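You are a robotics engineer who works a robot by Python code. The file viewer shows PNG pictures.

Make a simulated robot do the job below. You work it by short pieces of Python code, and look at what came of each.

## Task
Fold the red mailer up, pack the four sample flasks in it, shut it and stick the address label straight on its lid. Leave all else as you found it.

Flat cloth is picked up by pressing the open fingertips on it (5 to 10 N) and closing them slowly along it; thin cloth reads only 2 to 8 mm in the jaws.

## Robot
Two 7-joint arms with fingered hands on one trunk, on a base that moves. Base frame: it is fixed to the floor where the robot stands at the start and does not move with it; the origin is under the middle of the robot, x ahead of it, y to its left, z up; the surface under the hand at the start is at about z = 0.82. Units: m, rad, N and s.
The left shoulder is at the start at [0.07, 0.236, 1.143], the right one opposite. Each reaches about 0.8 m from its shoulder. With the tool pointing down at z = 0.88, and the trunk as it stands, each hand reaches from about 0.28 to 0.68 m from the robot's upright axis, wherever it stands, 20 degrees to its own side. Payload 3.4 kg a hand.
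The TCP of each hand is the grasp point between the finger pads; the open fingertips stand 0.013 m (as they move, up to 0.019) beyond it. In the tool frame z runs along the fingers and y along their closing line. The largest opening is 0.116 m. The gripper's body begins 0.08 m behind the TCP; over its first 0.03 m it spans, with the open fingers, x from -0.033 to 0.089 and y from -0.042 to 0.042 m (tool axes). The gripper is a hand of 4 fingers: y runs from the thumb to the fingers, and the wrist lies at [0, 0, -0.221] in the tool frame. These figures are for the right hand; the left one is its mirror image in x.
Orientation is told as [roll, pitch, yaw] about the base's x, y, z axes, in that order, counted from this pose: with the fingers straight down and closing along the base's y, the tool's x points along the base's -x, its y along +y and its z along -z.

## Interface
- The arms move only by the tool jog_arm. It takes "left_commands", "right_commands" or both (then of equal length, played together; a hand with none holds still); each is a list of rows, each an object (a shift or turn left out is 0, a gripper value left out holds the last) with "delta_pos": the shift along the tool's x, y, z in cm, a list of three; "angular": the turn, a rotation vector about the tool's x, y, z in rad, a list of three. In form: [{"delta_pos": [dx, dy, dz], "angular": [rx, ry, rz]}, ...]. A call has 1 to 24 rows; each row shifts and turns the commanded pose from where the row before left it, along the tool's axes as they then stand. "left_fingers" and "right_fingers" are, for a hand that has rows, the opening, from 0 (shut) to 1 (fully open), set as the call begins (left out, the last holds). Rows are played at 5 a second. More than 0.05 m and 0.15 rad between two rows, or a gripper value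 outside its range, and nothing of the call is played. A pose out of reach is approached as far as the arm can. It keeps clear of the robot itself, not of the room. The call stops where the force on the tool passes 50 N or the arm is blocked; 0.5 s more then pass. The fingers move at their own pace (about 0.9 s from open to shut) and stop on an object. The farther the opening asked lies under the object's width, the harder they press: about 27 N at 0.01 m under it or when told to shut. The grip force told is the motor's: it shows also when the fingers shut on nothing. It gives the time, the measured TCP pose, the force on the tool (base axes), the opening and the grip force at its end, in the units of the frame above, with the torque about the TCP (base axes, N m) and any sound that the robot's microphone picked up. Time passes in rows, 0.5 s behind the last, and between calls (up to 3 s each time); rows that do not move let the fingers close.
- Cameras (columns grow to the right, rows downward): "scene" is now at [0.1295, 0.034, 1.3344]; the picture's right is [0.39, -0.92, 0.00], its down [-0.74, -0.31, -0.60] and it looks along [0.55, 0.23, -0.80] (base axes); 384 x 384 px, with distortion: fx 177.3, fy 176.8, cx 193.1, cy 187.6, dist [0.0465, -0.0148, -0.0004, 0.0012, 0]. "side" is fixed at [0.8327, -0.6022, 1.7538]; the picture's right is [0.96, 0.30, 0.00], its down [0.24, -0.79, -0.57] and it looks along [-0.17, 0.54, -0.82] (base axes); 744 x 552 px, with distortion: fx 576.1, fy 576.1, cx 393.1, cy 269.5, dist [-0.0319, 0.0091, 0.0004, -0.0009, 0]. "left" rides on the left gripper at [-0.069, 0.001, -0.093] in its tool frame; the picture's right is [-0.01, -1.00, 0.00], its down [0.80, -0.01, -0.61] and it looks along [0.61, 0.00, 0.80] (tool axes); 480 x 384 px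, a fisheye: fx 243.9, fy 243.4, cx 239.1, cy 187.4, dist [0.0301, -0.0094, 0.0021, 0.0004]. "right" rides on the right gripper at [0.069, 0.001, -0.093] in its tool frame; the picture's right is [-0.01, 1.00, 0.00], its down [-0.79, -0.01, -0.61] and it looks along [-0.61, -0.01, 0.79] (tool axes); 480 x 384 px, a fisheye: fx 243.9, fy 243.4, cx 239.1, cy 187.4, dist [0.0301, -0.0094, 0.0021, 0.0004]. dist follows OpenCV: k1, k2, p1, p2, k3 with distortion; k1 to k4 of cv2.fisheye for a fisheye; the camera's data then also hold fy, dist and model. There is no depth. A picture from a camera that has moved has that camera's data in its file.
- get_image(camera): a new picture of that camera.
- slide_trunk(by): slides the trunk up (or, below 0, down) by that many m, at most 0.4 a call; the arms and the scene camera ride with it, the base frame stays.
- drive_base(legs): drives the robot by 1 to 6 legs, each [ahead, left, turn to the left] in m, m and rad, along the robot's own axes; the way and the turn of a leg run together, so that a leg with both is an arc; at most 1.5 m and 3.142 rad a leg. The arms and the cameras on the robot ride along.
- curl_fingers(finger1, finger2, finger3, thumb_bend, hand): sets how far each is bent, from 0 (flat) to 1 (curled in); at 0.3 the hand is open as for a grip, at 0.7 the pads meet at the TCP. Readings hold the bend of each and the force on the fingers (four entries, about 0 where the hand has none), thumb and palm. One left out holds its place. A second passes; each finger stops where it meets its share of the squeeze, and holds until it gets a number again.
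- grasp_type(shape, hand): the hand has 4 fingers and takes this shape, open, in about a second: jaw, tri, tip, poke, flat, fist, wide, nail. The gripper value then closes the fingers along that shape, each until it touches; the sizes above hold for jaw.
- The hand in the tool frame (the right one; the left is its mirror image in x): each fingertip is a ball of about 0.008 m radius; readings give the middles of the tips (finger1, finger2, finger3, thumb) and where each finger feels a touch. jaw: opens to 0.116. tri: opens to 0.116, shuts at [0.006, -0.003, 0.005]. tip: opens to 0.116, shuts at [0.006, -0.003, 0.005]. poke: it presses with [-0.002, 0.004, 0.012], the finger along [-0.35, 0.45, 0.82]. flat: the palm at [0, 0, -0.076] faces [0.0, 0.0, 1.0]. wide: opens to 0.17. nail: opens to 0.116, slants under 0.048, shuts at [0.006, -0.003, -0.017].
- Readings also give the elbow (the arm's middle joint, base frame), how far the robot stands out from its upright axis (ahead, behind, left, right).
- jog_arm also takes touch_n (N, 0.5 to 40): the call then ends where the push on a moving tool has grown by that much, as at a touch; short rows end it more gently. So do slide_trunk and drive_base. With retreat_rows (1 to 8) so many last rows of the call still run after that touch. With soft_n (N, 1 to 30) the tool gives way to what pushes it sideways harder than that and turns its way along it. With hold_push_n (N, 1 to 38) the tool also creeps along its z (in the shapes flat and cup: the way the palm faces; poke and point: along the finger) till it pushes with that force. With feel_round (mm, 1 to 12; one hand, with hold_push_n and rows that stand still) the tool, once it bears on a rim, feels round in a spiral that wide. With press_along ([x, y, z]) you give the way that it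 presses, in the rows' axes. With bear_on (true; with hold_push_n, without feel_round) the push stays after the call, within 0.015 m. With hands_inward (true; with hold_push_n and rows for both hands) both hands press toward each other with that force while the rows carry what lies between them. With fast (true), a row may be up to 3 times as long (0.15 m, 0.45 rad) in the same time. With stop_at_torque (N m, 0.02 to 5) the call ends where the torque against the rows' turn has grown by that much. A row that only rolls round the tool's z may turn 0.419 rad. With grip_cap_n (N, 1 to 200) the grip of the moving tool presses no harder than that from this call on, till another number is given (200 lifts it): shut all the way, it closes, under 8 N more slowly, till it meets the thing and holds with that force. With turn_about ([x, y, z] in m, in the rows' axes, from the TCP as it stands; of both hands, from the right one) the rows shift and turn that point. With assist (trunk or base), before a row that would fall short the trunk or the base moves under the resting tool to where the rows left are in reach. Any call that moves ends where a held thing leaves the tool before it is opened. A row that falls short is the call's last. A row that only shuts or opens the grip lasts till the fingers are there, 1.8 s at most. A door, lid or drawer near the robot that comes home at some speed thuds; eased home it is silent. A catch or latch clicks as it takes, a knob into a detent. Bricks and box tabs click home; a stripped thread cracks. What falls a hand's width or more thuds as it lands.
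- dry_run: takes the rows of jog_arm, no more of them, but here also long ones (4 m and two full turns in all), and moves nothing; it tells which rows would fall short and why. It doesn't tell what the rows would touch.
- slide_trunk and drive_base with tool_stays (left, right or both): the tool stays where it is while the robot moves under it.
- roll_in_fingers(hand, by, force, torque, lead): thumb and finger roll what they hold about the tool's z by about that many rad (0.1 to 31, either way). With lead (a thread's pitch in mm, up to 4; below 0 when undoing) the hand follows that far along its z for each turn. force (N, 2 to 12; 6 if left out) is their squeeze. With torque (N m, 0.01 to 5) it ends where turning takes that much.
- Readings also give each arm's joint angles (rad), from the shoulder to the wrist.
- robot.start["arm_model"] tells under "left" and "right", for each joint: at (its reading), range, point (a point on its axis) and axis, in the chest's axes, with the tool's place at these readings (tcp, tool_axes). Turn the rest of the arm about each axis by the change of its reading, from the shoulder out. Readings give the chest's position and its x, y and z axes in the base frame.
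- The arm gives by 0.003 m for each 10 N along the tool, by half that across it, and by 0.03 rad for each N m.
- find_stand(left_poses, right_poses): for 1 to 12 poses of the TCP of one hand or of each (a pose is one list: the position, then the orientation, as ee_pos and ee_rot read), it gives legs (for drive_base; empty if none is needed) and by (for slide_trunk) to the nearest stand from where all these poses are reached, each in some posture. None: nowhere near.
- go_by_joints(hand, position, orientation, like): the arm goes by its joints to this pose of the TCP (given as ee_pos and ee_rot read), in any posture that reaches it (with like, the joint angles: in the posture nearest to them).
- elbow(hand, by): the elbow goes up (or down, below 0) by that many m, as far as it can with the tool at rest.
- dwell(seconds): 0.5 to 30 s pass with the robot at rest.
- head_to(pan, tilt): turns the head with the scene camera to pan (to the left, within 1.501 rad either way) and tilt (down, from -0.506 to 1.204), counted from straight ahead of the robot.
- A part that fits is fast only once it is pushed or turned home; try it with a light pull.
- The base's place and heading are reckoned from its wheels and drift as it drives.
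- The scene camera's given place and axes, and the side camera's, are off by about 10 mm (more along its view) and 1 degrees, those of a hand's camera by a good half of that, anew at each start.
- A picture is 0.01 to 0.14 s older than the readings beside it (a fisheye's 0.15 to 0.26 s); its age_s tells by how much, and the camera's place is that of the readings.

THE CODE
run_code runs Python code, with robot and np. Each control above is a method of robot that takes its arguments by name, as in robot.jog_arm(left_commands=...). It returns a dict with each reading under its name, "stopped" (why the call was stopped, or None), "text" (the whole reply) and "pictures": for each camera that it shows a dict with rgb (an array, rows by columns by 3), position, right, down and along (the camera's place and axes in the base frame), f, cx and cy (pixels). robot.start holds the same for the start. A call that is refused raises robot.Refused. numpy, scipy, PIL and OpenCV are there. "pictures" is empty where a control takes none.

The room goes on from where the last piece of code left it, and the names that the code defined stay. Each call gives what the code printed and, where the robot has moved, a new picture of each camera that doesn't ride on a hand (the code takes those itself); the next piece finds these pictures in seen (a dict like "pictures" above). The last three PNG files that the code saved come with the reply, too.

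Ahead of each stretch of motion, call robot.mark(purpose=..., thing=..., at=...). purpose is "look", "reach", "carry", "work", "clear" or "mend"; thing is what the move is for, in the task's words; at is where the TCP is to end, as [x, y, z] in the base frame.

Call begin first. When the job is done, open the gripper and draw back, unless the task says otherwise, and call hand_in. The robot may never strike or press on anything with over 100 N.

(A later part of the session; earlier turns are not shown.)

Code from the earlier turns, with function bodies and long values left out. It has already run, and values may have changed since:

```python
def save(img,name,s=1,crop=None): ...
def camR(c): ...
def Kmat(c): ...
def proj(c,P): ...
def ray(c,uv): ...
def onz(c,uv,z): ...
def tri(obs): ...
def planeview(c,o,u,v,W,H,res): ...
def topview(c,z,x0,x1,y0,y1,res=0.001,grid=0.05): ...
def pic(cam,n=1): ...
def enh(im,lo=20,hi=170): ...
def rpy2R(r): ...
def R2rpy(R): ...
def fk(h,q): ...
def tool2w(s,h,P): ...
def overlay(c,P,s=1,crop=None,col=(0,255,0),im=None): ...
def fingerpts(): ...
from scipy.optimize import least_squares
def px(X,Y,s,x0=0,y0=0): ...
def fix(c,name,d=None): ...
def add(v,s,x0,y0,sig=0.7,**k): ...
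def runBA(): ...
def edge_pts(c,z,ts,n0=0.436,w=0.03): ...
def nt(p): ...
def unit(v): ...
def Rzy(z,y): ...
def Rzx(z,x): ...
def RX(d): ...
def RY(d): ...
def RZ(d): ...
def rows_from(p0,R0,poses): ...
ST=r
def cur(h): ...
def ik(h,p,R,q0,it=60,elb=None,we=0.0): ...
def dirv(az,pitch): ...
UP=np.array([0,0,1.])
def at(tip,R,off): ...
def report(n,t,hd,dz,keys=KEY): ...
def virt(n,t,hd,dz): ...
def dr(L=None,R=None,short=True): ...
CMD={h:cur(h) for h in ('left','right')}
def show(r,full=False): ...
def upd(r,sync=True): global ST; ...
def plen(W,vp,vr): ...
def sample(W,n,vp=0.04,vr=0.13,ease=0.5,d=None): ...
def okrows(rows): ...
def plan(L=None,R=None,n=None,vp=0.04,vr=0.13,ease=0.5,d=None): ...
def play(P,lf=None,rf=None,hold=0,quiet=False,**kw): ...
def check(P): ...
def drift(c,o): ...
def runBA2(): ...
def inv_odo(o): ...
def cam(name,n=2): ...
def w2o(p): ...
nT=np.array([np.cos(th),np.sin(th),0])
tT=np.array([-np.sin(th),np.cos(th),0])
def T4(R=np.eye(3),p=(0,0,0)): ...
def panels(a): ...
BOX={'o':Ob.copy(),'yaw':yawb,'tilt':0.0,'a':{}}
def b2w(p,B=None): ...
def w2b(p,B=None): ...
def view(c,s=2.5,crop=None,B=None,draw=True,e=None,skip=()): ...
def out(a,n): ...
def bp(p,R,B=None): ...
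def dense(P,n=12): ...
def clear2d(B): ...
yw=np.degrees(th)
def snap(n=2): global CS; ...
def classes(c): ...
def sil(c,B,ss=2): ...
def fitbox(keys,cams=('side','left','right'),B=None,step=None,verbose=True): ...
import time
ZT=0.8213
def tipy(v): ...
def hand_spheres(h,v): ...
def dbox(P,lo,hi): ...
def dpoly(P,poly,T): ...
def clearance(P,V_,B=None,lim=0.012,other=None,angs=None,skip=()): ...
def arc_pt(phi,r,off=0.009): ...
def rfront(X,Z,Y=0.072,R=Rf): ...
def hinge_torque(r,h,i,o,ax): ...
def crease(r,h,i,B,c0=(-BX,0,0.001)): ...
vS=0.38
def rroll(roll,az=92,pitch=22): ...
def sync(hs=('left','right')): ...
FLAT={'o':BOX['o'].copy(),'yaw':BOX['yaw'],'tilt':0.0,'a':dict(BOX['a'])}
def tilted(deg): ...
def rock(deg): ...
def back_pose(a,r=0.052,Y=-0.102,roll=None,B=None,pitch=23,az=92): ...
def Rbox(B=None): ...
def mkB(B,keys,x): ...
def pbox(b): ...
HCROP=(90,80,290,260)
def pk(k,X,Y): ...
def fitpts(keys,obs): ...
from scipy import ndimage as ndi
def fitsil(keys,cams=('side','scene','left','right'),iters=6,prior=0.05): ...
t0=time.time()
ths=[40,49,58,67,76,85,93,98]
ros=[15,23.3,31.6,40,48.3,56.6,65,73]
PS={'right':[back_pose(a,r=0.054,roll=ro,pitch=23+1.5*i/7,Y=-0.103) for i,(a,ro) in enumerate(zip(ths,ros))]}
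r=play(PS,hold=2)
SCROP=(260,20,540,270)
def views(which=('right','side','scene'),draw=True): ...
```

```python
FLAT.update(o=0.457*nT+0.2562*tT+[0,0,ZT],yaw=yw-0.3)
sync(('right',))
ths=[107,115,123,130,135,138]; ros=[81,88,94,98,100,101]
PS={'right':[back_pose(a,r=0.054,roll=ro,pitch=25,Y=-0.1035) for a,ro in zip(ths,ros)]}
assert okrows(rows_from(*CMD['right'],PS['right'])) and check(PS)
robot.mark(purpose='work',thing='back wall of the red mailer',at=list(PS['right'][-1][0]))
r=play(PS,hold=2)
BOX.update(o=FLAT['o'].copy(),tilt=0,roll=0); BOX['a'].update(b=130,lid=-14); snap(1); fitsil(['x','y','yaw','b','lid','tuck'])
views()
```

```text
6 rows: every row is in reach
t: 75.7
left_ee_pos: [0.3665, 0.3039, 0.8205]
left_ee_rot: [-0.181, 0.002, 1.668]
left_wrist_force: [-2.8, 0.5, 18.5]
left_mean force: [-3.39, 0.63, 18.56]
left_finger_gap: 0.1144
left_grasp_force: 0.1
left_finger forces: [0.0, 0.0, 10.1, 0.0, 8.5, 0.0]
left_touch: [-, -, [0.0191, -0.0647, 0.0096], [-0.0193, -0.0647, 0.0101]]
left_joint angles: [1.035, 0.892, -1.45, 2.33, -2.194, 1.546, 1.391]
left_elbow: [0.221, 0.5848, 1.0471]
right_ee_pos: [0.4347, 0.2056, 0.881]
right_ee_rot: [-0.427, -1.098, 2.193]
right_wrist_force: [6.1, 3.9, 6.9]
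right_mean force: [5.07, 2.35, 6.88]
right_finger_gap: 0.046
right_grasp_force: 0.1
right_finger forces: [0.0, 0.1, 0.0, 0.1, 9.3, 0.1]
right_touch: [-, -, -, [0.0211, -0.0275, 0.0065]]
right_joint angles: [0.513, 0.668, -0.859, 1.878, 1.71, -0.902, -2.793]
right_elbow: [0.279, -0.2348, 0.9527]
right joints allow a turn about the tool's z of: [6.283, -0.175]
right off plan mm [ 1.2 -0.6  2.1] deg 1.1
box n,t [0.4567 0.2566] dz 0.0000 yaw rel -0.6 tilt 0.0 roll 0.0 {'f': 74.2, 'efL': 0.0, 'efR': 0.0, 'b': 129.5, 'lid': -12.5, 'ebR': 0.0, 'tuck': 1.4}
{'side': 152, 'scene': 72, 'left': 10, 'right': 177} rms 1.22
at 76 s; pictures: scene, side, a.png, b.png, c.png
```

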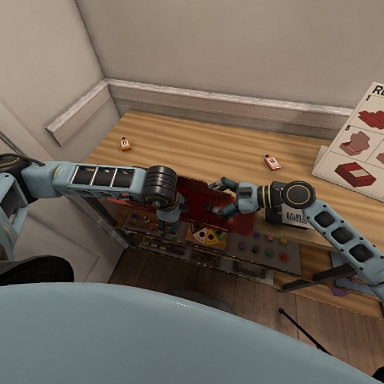

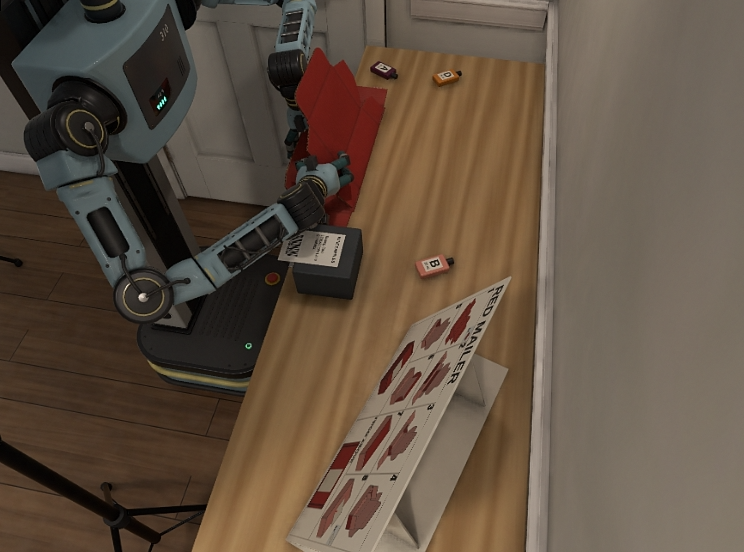

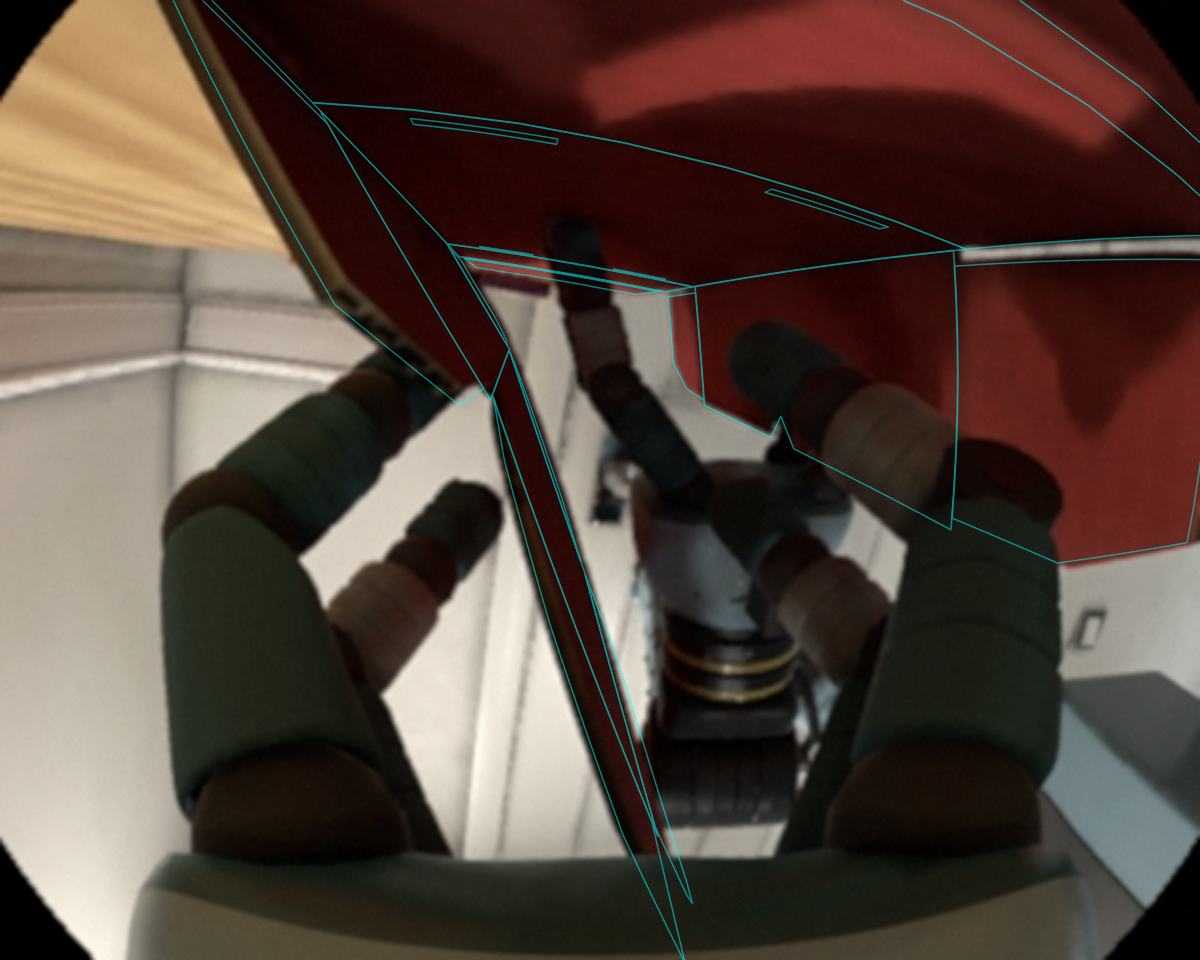

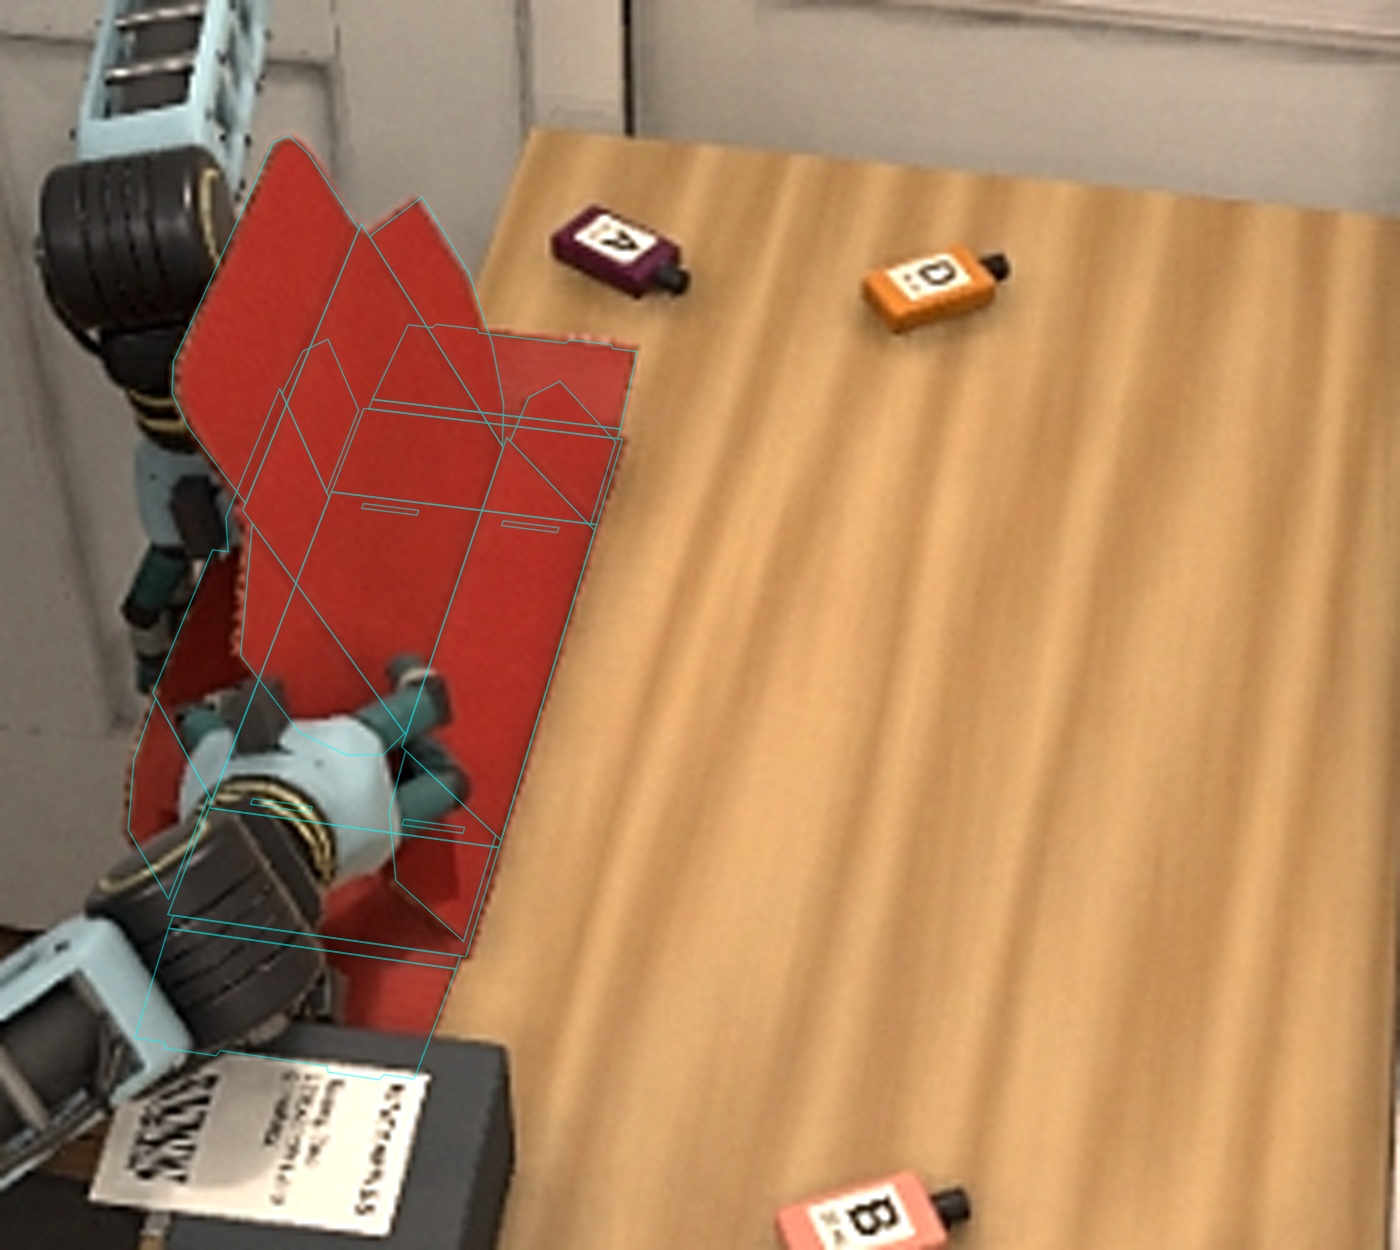

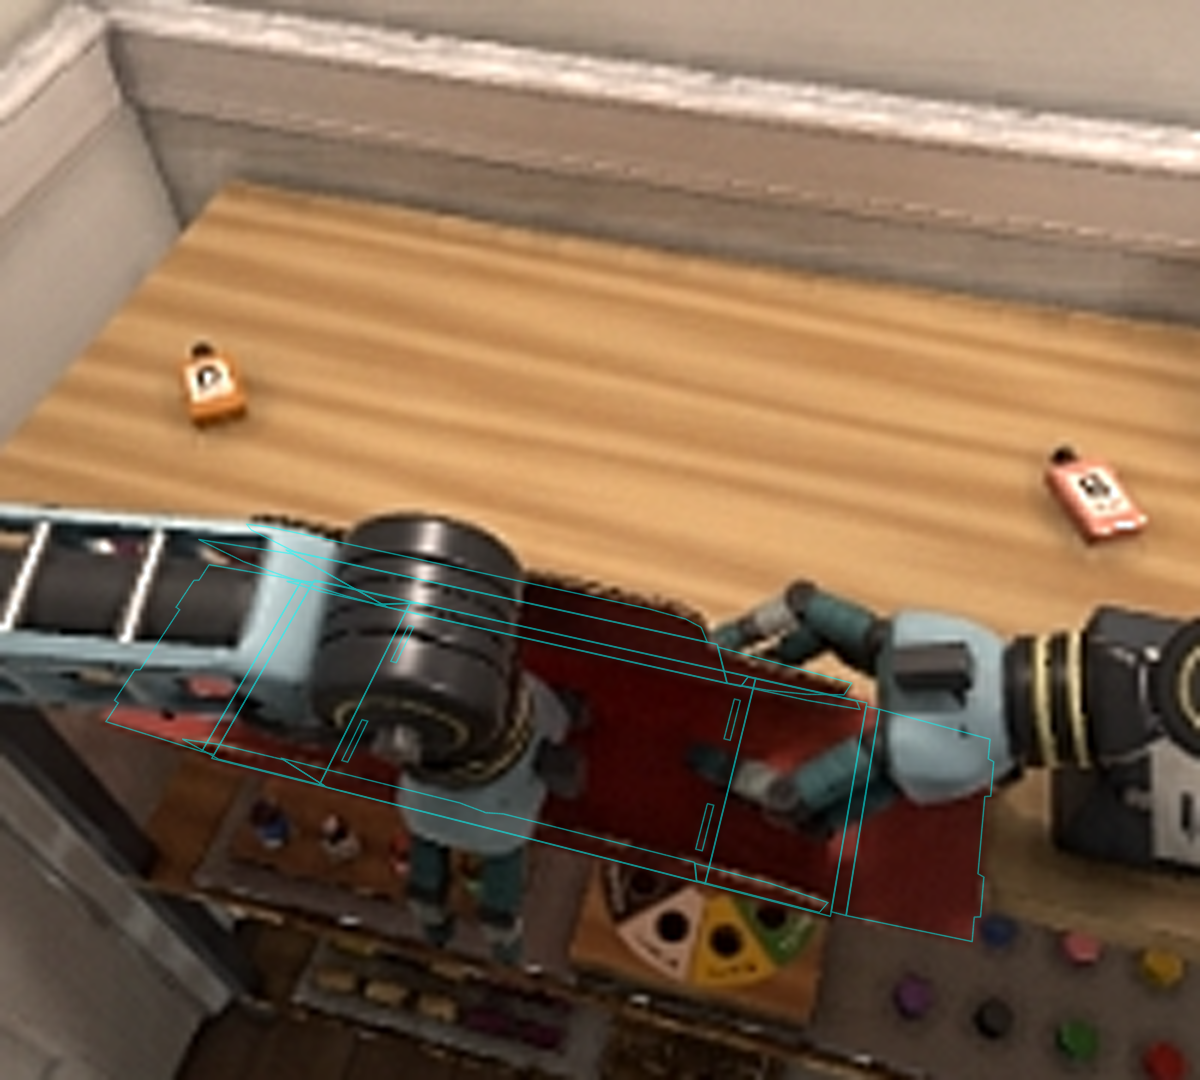

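```python
def safe(P,V_,bad=('printer','label','table'),lim=0.006,**kw):
    import io,contextlib
    s=io.StringIO()
    with contextlib.redirect_stdout(s): clearance(P,V_,lim=kw.pop('show',0.008),**kw)
    res=eval(s.getvalue()); print(res)
    return all(v[0]>lim for k,v in res.items() if any(b in k for b in bad)) and res['hands'][0]>0.01
ths=[141,141,134,122,108,94,80,68]; ros=[102,102,100,94,87,80,75,72]
PS={'right':[back_pose(a,r=0.054,roll=ro,pitch=25.5,Y=-0.1035) for a,ro in zip(ths,ros)]}
assert okrows(rows_from(*CMD['right'],PS['right'])) and check(PS)
robot.mark(purpose='work',thing='back wall of the red mailer',at=list(PS['right'][0][0]))
r=play(PS,hold=1)
BOX['a'].update(b=74,lid=-2,tuck=0); snap(1); fitsil(['x','y','yaw','b','lid','f'])
views()
```

```text
8 rows: every row is in reach
t: 78.8
left_ee_pos: [0.3667, 0.3039, 0.8207]
left_ee_rot: [-0.181, 0.002, 1.668]
left_wrist_force: [-2.1, 0.5, 17.6]
left_finger_gap: 0.1157
left_grasp_force: 0.1
left_finger forces: [0.0, 0.0, 7.7, 0.0, 10.6, 0.1]
left_touch: [-, -, [0.0194, -0.0644, 0.0098], [-0.0189, -0.0648, 0.0103]]
left_joint angles: [1.037, 0.892, -1.449, 2.332, -2.192, 1.548, 1.393]
left_elbow: [0.221, 0.5848, 1.0471]
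right_ee_pos: [0.5054, 0.2197, 0.8936]
right_ee_rot: [0.573, -1.032, 1.078]
right_wrist_force: [-0.9, 0.4, 0.3]
right_finger_gap: 0.044
right_grasp_force: 0.1
right_finger forces: [0.0, 0.0, 0.2, 0.0, 0.0, 0.0]
right_joint angles: [0.714, 0.531, -0.881, 1.583, 1.789, -1.012, -2.34]
right_elbow: [0.3239, -0.1958, 0.9678]
right joints allow a turn about the tool's z of: [5.76, -0.524]
right off plan mm [ 0.3 -1.6 -2.2] deg 0.1
box n,t [0.4561 0.2563] dz 0.0000 yaw rel -0.5 tilt 0.0 roll 0.0 {'f': 74.3, 'efL': 0.0, 'efR': 0.0, 'b': 71.4, 'lid': -0.2, 'ebR': 0.0, 'tuck': 0.0}
{'side': 140, 'scene': 185, 'left': 7, 'right': 197} rms 1.21
at 79 s; pictures: scene, side, a.png, b.png, c.png
```

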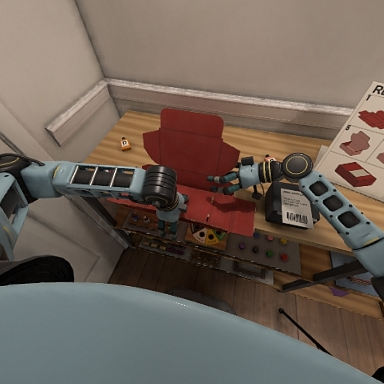

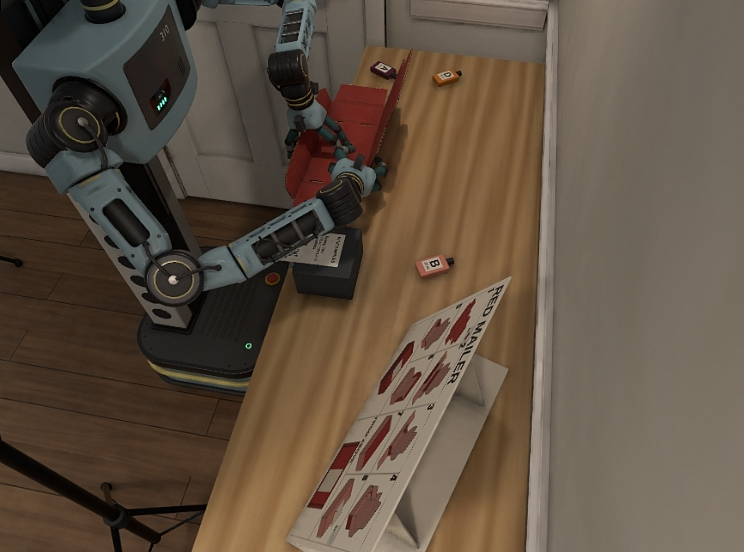

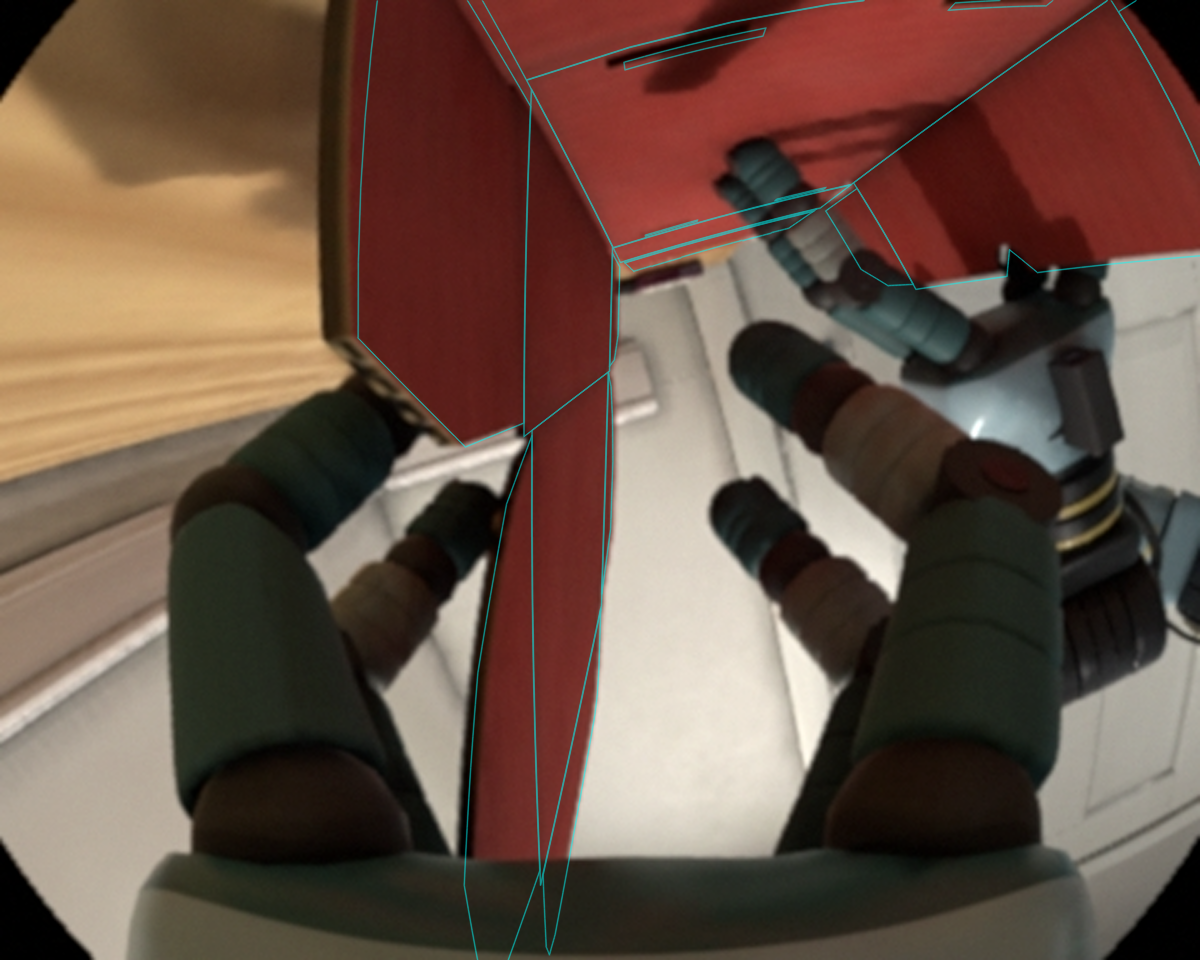

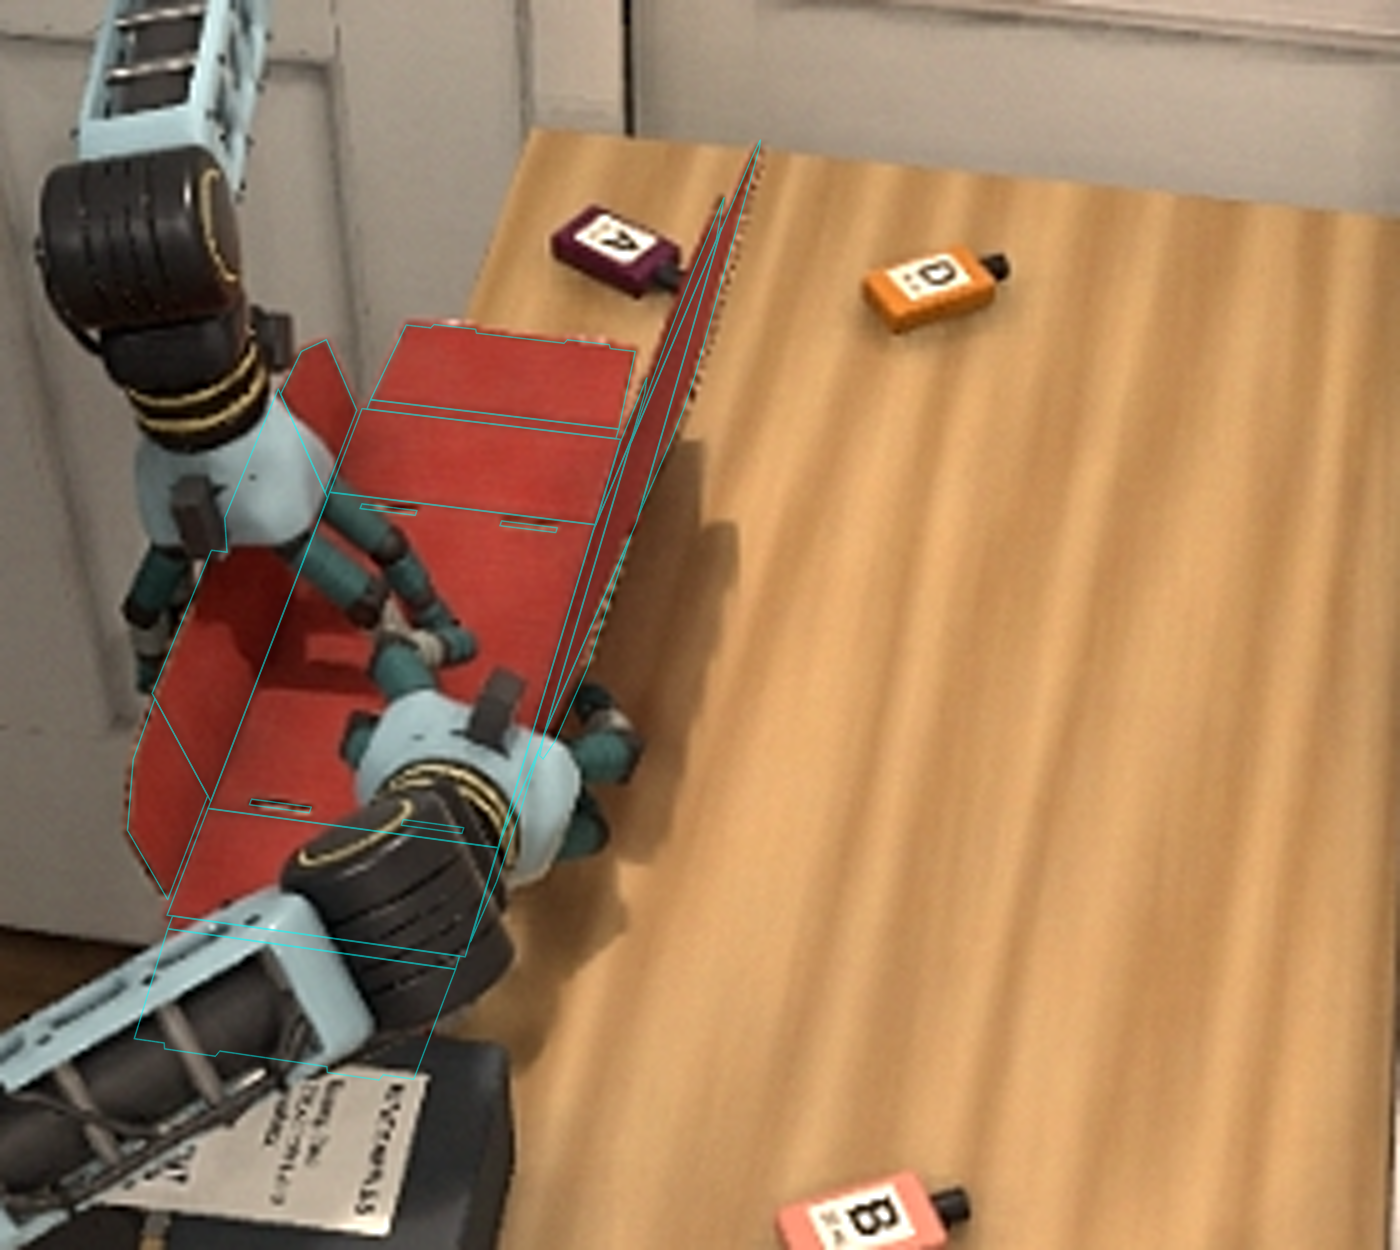

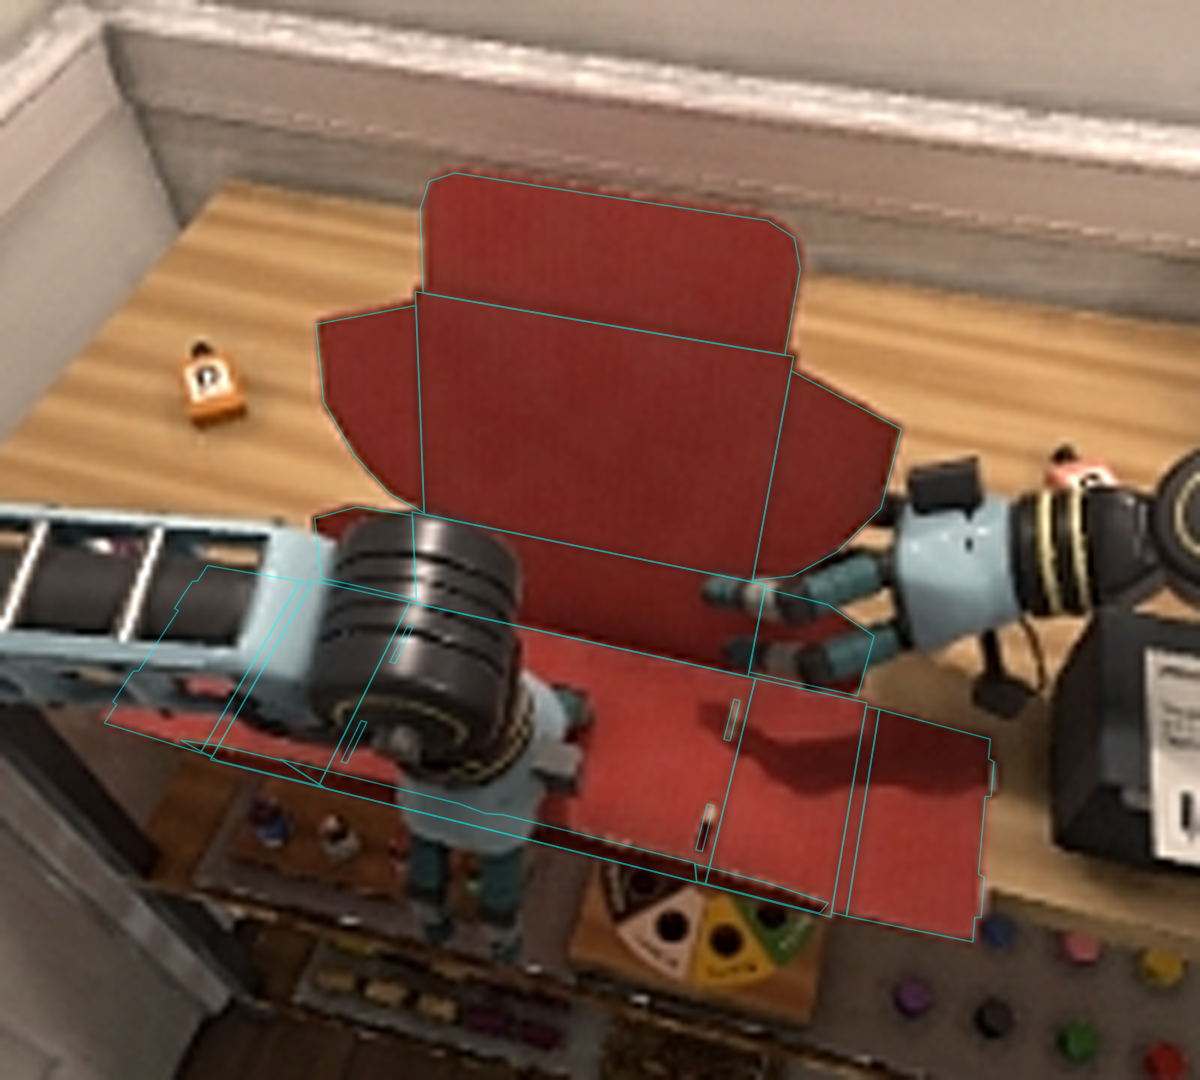

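```python
BOX['a'].update(b=70,lid=0); sync(('right',))
vE=0.06; UT=[0,tipy(vE),0.005]
def rear(c,Y,Z=0.029,pitch=54,az=90,roll=0): return bp(*at([c,-Y,Z],rroll(roll,az,pitch),UT))
p0,R0_=CMD['right']
W1=[(p0+Rbox()@[0.012,-0.045,0.028],Rbox()@rroll(62,92,30)),(b2w([0.122,-0.195,0.105]),Rbox()@rroll(35,91,42)),rear(0.128,0.172,0.06,52,90,8),rear(0.124,0.146)]
P1=plan(None,W1)
print(safe(P1,{'left':1,'right':[vS,0.3,0.2,vE]})); check(P1)
sv=dict(CMD); CMD['right']=P1['right'][-1]
W2=[rear(0.09,0.142),rear(0.058,0.130),rear(0.03,0.115),rear(0.022,0.098),rear(0.022,0.080)]
P2=plan(None,W2,n=10,ease=0.3); print(safe(P2,{'left':1,'right':vE},skip=('ebR',)))
CMD['right']=P2['right'][-1]
W3=[rear(0.012,0.115),rear(-0.028,0.152,0.032),rear(-0.062,0.186,0.034),rear(-0.112,0.180,0.032),rear(-0.120,0.146)]
P3=plan(None,W3,vp=0.03,ease=0.3); print(safe(P3,{'left':1,'right':vE},angs=[{'ebR':78}]*40))
CMD['right']=P3['right'][-1]
W4=[rear(-0.088,0.142),rear(-0.056,0.130),rear(-0.029,0.115),rear(-0.021,0.098),rear(-0.021,0.080)]
P4=plan(None,W4,n=10,ease=0.3); print(safe(P4,{'left':1,'right':vE},skip=('efR','ebR')))
CMD.update(sv); check({'right':P1['right']+P2['right']+P3['right']+P4['right']})
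```

```text
{'r ebR:f-cmid': (0.0068, 0), 'r ebR:f-ctip': (0.0027, 0), 'r dR:f-ctip': (0.0074, 0), 'r dR:f-oprox': (0.0059, 0), 'r dR:f-omid': (0.0051, 1), 'r dR:f-otip': (0.0018, 1), 'hands': (0.0948, 0, 'f-omid', 'f+ctip'), 'r printer:cam': (0.0038, 1), 'r dR:f+omid': (0.0031, 3), 'r dR:f+otip': (-0.0044, 3), 'r dR:f+cprox': (0.0019, 11), 'r dR:f+cmid': (0.0013, 11), 'r table:f-ctip': (0.0075, 11), 'r table:f-otip': (0.0075, 11)}
False
12 rows: every row is in reach
{'r table:f-ctip': (0.0075, 0), 'r table:f-otip': (0.0075, 0), 'r dR:f+cprox': (0.0004, 0), 'r dR:f+cmid': (-0.0021, 0), 'hands': (0.0377, 9, 'f-oprox', 'f+cmid'), 'r dR:f+oprox': (-0.0043, 3), 'r dR:f+omid': (-0.0067, 3), 'r oR:f-cmid': (0.0068, 9), 'r oR:f-ctip': (0.0055, 3), 'r sR:f-cmid': (0.0076, 2), 'r oR:f-omid': (0.0068, 9), 'r oR:f-otip': (0.0055, 5), 'r base:f-ctip': (0.0055, 9), 'r base:f-otip': (0.0055, 9), 'r base:f-cmid': (0.0068, 9), 'r base:f-omid': (0.0068, 9)}
True
{'r table:f-ctip': (0.0075, 0), 'r table:f-otip': (0.0075, 0), 'r ebR:f-ctip': (0.0069, 0), 'r ebR:f+oprox': (0.0057, 0), 'r ebR:f+omid': (-0.0067, 1), 'r ebR:f+otip': (-0.0002, 0), 'r ebR:f-otip': (0.0014, 0), 'r oR:f-cmid': (0.0068, 0), 'r oR:f-ctip': (0.0055, 0), 'r oR:f-omid': (0.0068, 0), 'r oR:f-otip': (0.0055, 0), 'hands': (0.0579, 0, 'f-oprox', 'f+cmid'), 'r efR:f+cmid': (0.0061, 3), 'r efR:f+ctip': (0.0045, 3), 'r efR:f+omid': (0.0044, 5), 'r efR:f+otip': (0.0072, 5)}
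True
{'hands': (0.0316, 9, 'f-oprox', 'f+cmid'), 'r oR:f-omid': (0.0068, 9), 'r oR:f-otip': (0.0055, 2), 'r sR:f-omid': (0.0072, 2), 'r oR:f-ctip': (0.0055, 5), 'r table:f-otip': (0.0075, 5), 'r oR:f-cmid': (0.0068, 9), 'r base:f-ctip': (0.0055, 9), 'r base:f-otip': (0.0055, 9), 'r base:f-cmid': (0.0068, 9), 'r base:f-omid': (0.0068, 9)}
True
40 rows: every row is in reach
at 79 s; pictures: scene, side
```

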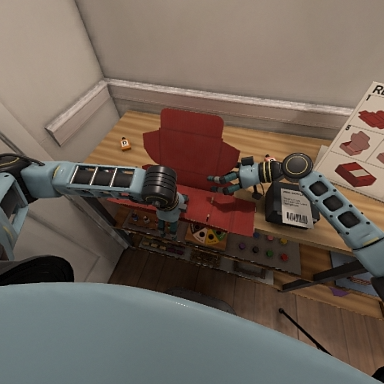

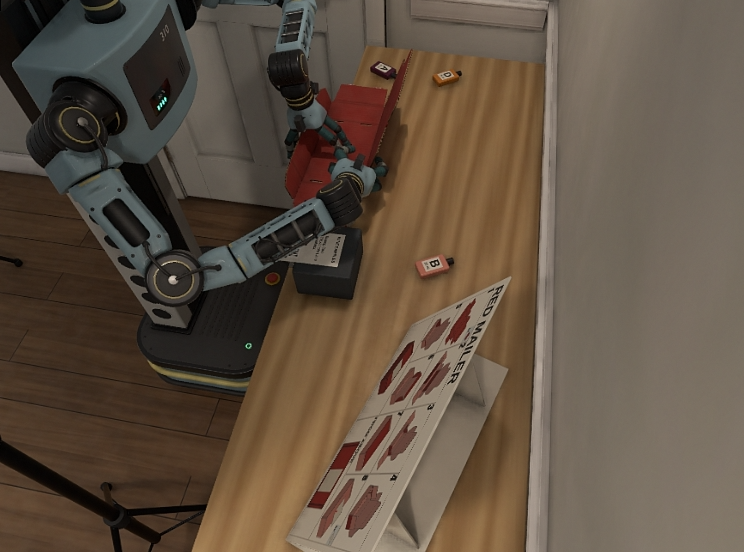

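```python
import inspect
print(BOX)
show(ST,True) if True else None
```

```text
save (img, name, s=1, crop=None)
camR (c)
Kmat (c)
proj (c, P)
ray (c, uv)
onz (c, uv, z)
tri (obs)
planeview (c, o, u, v, W, H, res)
topview (c, z, x0, x1, y0, y1, res=0.001, grid=0.05)
pic (cam, n=1)
enh (im, lo=20, hi=170)
rpy2R (r)
R2rpy (R)
fk (h, q)
tool2w (s, h, P)
overlay (c, P, s=1, crop=None, col=(0, 255, 0), im=None)
fingerpts ()
least_squares (fun, x0, jac='2-point', bounds=(-inf, inf), method='trf', ftol=1e-08, xtol=1e-08, gtol=1e-08, x_scale=None, loss='linear', f_scale=1.0, diff_step=None, tr_solver=None, tr_options=None, jac_sparsity=None, max_nfev=None, verbose=0, args=(), kwargs=None, callback=None, workers=None)
px (X, Y, s, x0=0, y0=0)
fix (c, name, d=None)
add (v, s, x0, y0, sig=0.7, **k)
runBA ()
edge_pts (c, z, ts, n0=0.436, w=0.03)
nt (p)
unit (v)
Rzy (z, y)
Rzx (z, x)
RX (d)
RY (d)
RZ (d)
rows_from (p0, R0, poses)
cur (h)
ik (h, p, R, q0, it=60, elb=None, we=0.0)
dirv (az, pitch)
at (tip, R, off)
report (n, t, hd, dz, keys={'Ldrag': ('left', array([0.09 , 0.   , 0.015]), array([[ 0.82903757,  0.5591929 ,  0.        ],
       [ 0.5591929 , -0.82903757,  0.        ],
       [ 0.        ,  0.        , -1.        ]])), 'Lhold': ('left', array([0.   , 0.   , 0.015]), array([[ 1.0000000e+00, -1.2246468e-16,  0.0000000e+00],
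       [-1.2246468e-16, -1.0000000e+00,  0.0000000e+00],
       [ 0.0000000e+00,  0.0000000e+00, -1.0000000e+00]])), 'Llean': ('left', array([0.02 , 0.02 , 0.025]), array([[ 9.06307787e-01, -1.10990693e-16,  4.22618262e-01],
       [-1.22464680e-16, -1.00000000e+00,  0.00000000e+00],
       [ 4.22618262e-01, -5.17558102e-17, -9.06307787e-01]])), 'Llift': ('left', array([-0.04736056,  0.15736056,  0.05172981]), array([[ 0.70710678,  0.24184476,  0.66446302],
       [ 0.70710678, -0.24184476, -0.66446302],
       [ 0.        ,  0.93969262, -0.34202014]])), 'Lears': ('left', array([0.  , 0.12, 0.03]), array([[ 0.00000000e+00,  1.00000000e+00,  4.69066938e-17],
       [ 6.42787610e-01,  3.59326121e-17, -7.66044443e-01],
       [-7.66044443e-01,  3.01510416e-17, -6.42787610e-01]])), 'Lpinch': ('left', array([0.   , 0.105, 0.03 ]), array([[ 1.0000000e+00, -1.2246468e-16,  0.0000000e+00],
       [-1.2246468e-16, -1.0000000e+00,  0.0000000e+00],
       [ 0.0000000e+00,  0.0000000e+00, -1.0000000e+00]])), 'Rscoop': ('right', array([ 0.16212761, -0.07793371,  0.0770452 ]), array([[-9.84807753e-01,  4.49434555e-02,  1.67731259e-01],
       [ 1.73648178e-01,  2.54887002e-01,  9.51251243e-01],
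       [-6.93889390e-18,  9.65925826e-01, -2.58819045e-01]])), 'Rback': ('right', array([ 0.05, -0.09,  0.08]), array([[ 0.00000000e+00, -1.00000000e+00,  5.75395780e-17],
       [-3.42020143e-01,  5.40695169e-17,  9.39692621e-01],
       [-9.39692621e-01, -1.96796947e-17, -3.42020143e-01]])), 'Rfront': ('right', array([-0.10351026, -0.03630706,  0.05172981]), array([[-7.66044443e-01,  2.19846310e-01,  6.04022774e-01],
       [ 6.42787610e-01,  2.62002630e-01,  7.19846310e-01],
       [ 2.77555756e-17,  9.39692621e-01, -3.42020143e-01]])), 'Rears': ('right', array([ 0.  , -0.12,  0.03]), array([[ 0.00000000e+00, -1.00000000e+00,  4.69066938e-17],
       [-6.42787610e-01,  3.59326121e-17,  7.66044443e-01],
       [-7.66044443e-01, -3.01510416e-17, -6.42787610e-01]])), 'Rlift': ('right', array([-0.04736056, -0.15736056,  0.05172981]), array([[-0.70710678,  0.24184476,  0.66446302],
       [ 0.70710678,  0.24184476,  0.66446302],
       [ 0.        ,  0.93969262, -0.34202014]])), 'Rpinch': ('right', array([ 0.   , -0.105,  0.03 ]), array([[-1.,  0.,  0.],
       [ 0.,  1.,  0.],
       [ 0.,  0., -1.]]))})
virt (n, t, hd, dz)
dr (L=None, R=None, short=True)
f (p, R)
show (r, full=False)
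upd (r, sync=True)
plen (W, vp, vr)
sample (W, n, vp=0.04, vr=0.13, ease=0.5, d=None)
okrows (rows)
plan (L=None, R=None, n=None, vp=0.04, vr=0.13, ease=0.5, d=None)
play (P, lf=None, rf=None, hold=0, quiet=False, **kw)
check (P)
drift (c, o)
runBA2 ()
inv_odo (o)
cam (name, n=2)
w2o (p)
T4 (R=array([[1., 0., 0.],
       [0., 1., 0.],
       [0., 0., 1.]]), p=(0, 0, 0))
panels (a)
Rbox (B=None)
b2w (p, B=None)
w2b (p, B=None)
view (c, s=2.5, crop=None, B=None, draw=True, e=None, skip=())
out (a, n)
bp (p, R, B=None)
dense (P, n=12)
clear2d (B)
snap (n=2)
minimize (fun, x0, args=(), method=None, jac=None, hess=None, hessp=None, bounds=None, constraints=(), tol=None, callback=None, options=None)
classes (c)
sil (c, B, ss=2)
fitbox (keys, cams=('side', 'left', 'right'), B=None, step=None, verbose=True)
tipy (v)
hand_spheres (h, v)
dbox (P, lo, hi)
dpoly (P, poly, T)
clearance (P, V_, B=None, lim=0.012, other=None, angs=None, skip=())
arc_pt (phi, r, off=0.009)
rfront (X, Z, Y=0.072, R=array([[-5.44639035e-01,  3.93731982e-01,  7.40502159e-01],
       [ 8.38670568e-01,  2.55692539e-01,  4.80887725e-01],
       [ 2.77555756e-17,  8.82947593e-01, -4.69471563e-01]]))
views (which=('right', 'side', 'scene'), draw=True)
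hinge_torque (r, h, i, o, ax)
crease (r, h, i, B, c0=(-0.066, 0, 0.001))
rroll (roll, az=92, pitch=22)
sync (hs=('left', 'right'))
tilted (deg)
rock (deg)
back_pose (a, r=0.052, Y=-0.102, roll=None, B=None, pitch=23, az=92)
mkB (B, keys, x)
pbox (b)
pk (k, X, Y)
fitpts (keys, obs)
fitsil (keys, cams=('side', 'scene', 'left', 'right'), iters=6, prior=0.05)
safe (P, V_, bad=('printer', 'label', 'table'), lim=0.006, **kw)
{'o': array([0.42188473, 0.30943048, 0.8213    ]), 'yaw': np.float64(6.392820527561231), 'tilt': 0, 'a': {'f': np.float64(74.32594106920676), 'efL': np.float64(0.0), 'efR': np.float64(0.0), 'b': 70, 'lid': 0, 'ebR': 0, 'tuck': 0}, 'roll': 0}
t: 78.8
left_ee_pos: [0.3667, 0.3039, 0.8207]
left_ee_rot: [-0.181, 0.002, 1.668]
left_wrist_force: [-2.1, 0.5, 17.6]
left_moment: [0.17, -1.26, 0.06]
left_finger_gap: 0.1157
left_grasp_force: 0.1
left_shape: jaw
left_bend: [0.3, 0.3, 0.3, 0.3]
left_finger forces: [0.0, 0.0, 7.7, 0.0, 10.6, 0.1]
left_fingertips: [[-0.0189, 0.0656, 0.0052], [0.0189, 0.0659, 0.0043], [0.019, -0.0661, 0.0038], [-0.0183, -0.066, 0.0041]]
left_touch: [-, -, [0.0194, -0.0644, 0.0098], [-0.0189, -0.0648, 0.0103]]
left_joint angles: [1.037, 0.892, -1.449, 2.332, -2.192, 1.548, 1.393]
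left_elbow: [0.221, 0.5848, 1.0471]
right_ee_pos: [0.5054, 0.2197, 0.8936]
right_ee_rot: [0.573, -1.032, 1.078]
right_wrist_force: [-0.9, 0.4, 0.3]
right_moment: [0.03, 0.01, -0.02]
right_finger_gap: 0.044
right_grasp_force: 0.1
right_shape: jaw
right_bend: [0.55, 0.55, 0.55, 0.55]
right_finger forces: [0.0, 0.0, 0.2, 0.0, 0.0, 0.0]
right_fingertips: [[0.0191, 0.0306, 0.004], [-0.0183, 0.0299, 0.004], [-0.0189, -0.0302, 0.006], [0.0191, -0.0298, 0.0053]]
right_joint angles: [0.714, 0.531, -0.881, 1.583, 1.789, -1.012, -2.34]
right_elbow: [0.3239, -0.1958, 0.9678]
right joints allow a turn about the tool's z of: [5.76, -0.524]
trunk travel left (down, up): [-0.65, 0.29]
robot x, y, heading: [0.0326, 0.1302, 0.122]
stands out: [0.548, 0.263, 0.495, 0.433]
chest position: [0.0357, 0.1277, 1.1434]
chest axes: [[0.9924, 0.1229, -0.0002], [-0.1229, 0.9924, 0.0002], [0.0002, -0.0002, 1.0]]
head pan, tilt: [0.25, 0.951]
at 79 s; pictures: none, as the robot has not moved
```

```python
print('UT',UT)
snap(); views(('right','side','scene'))
```

```text
UT [0, 0.01148, 0.005]
at 79 s; pictures: a.png, b.png, c.png
```

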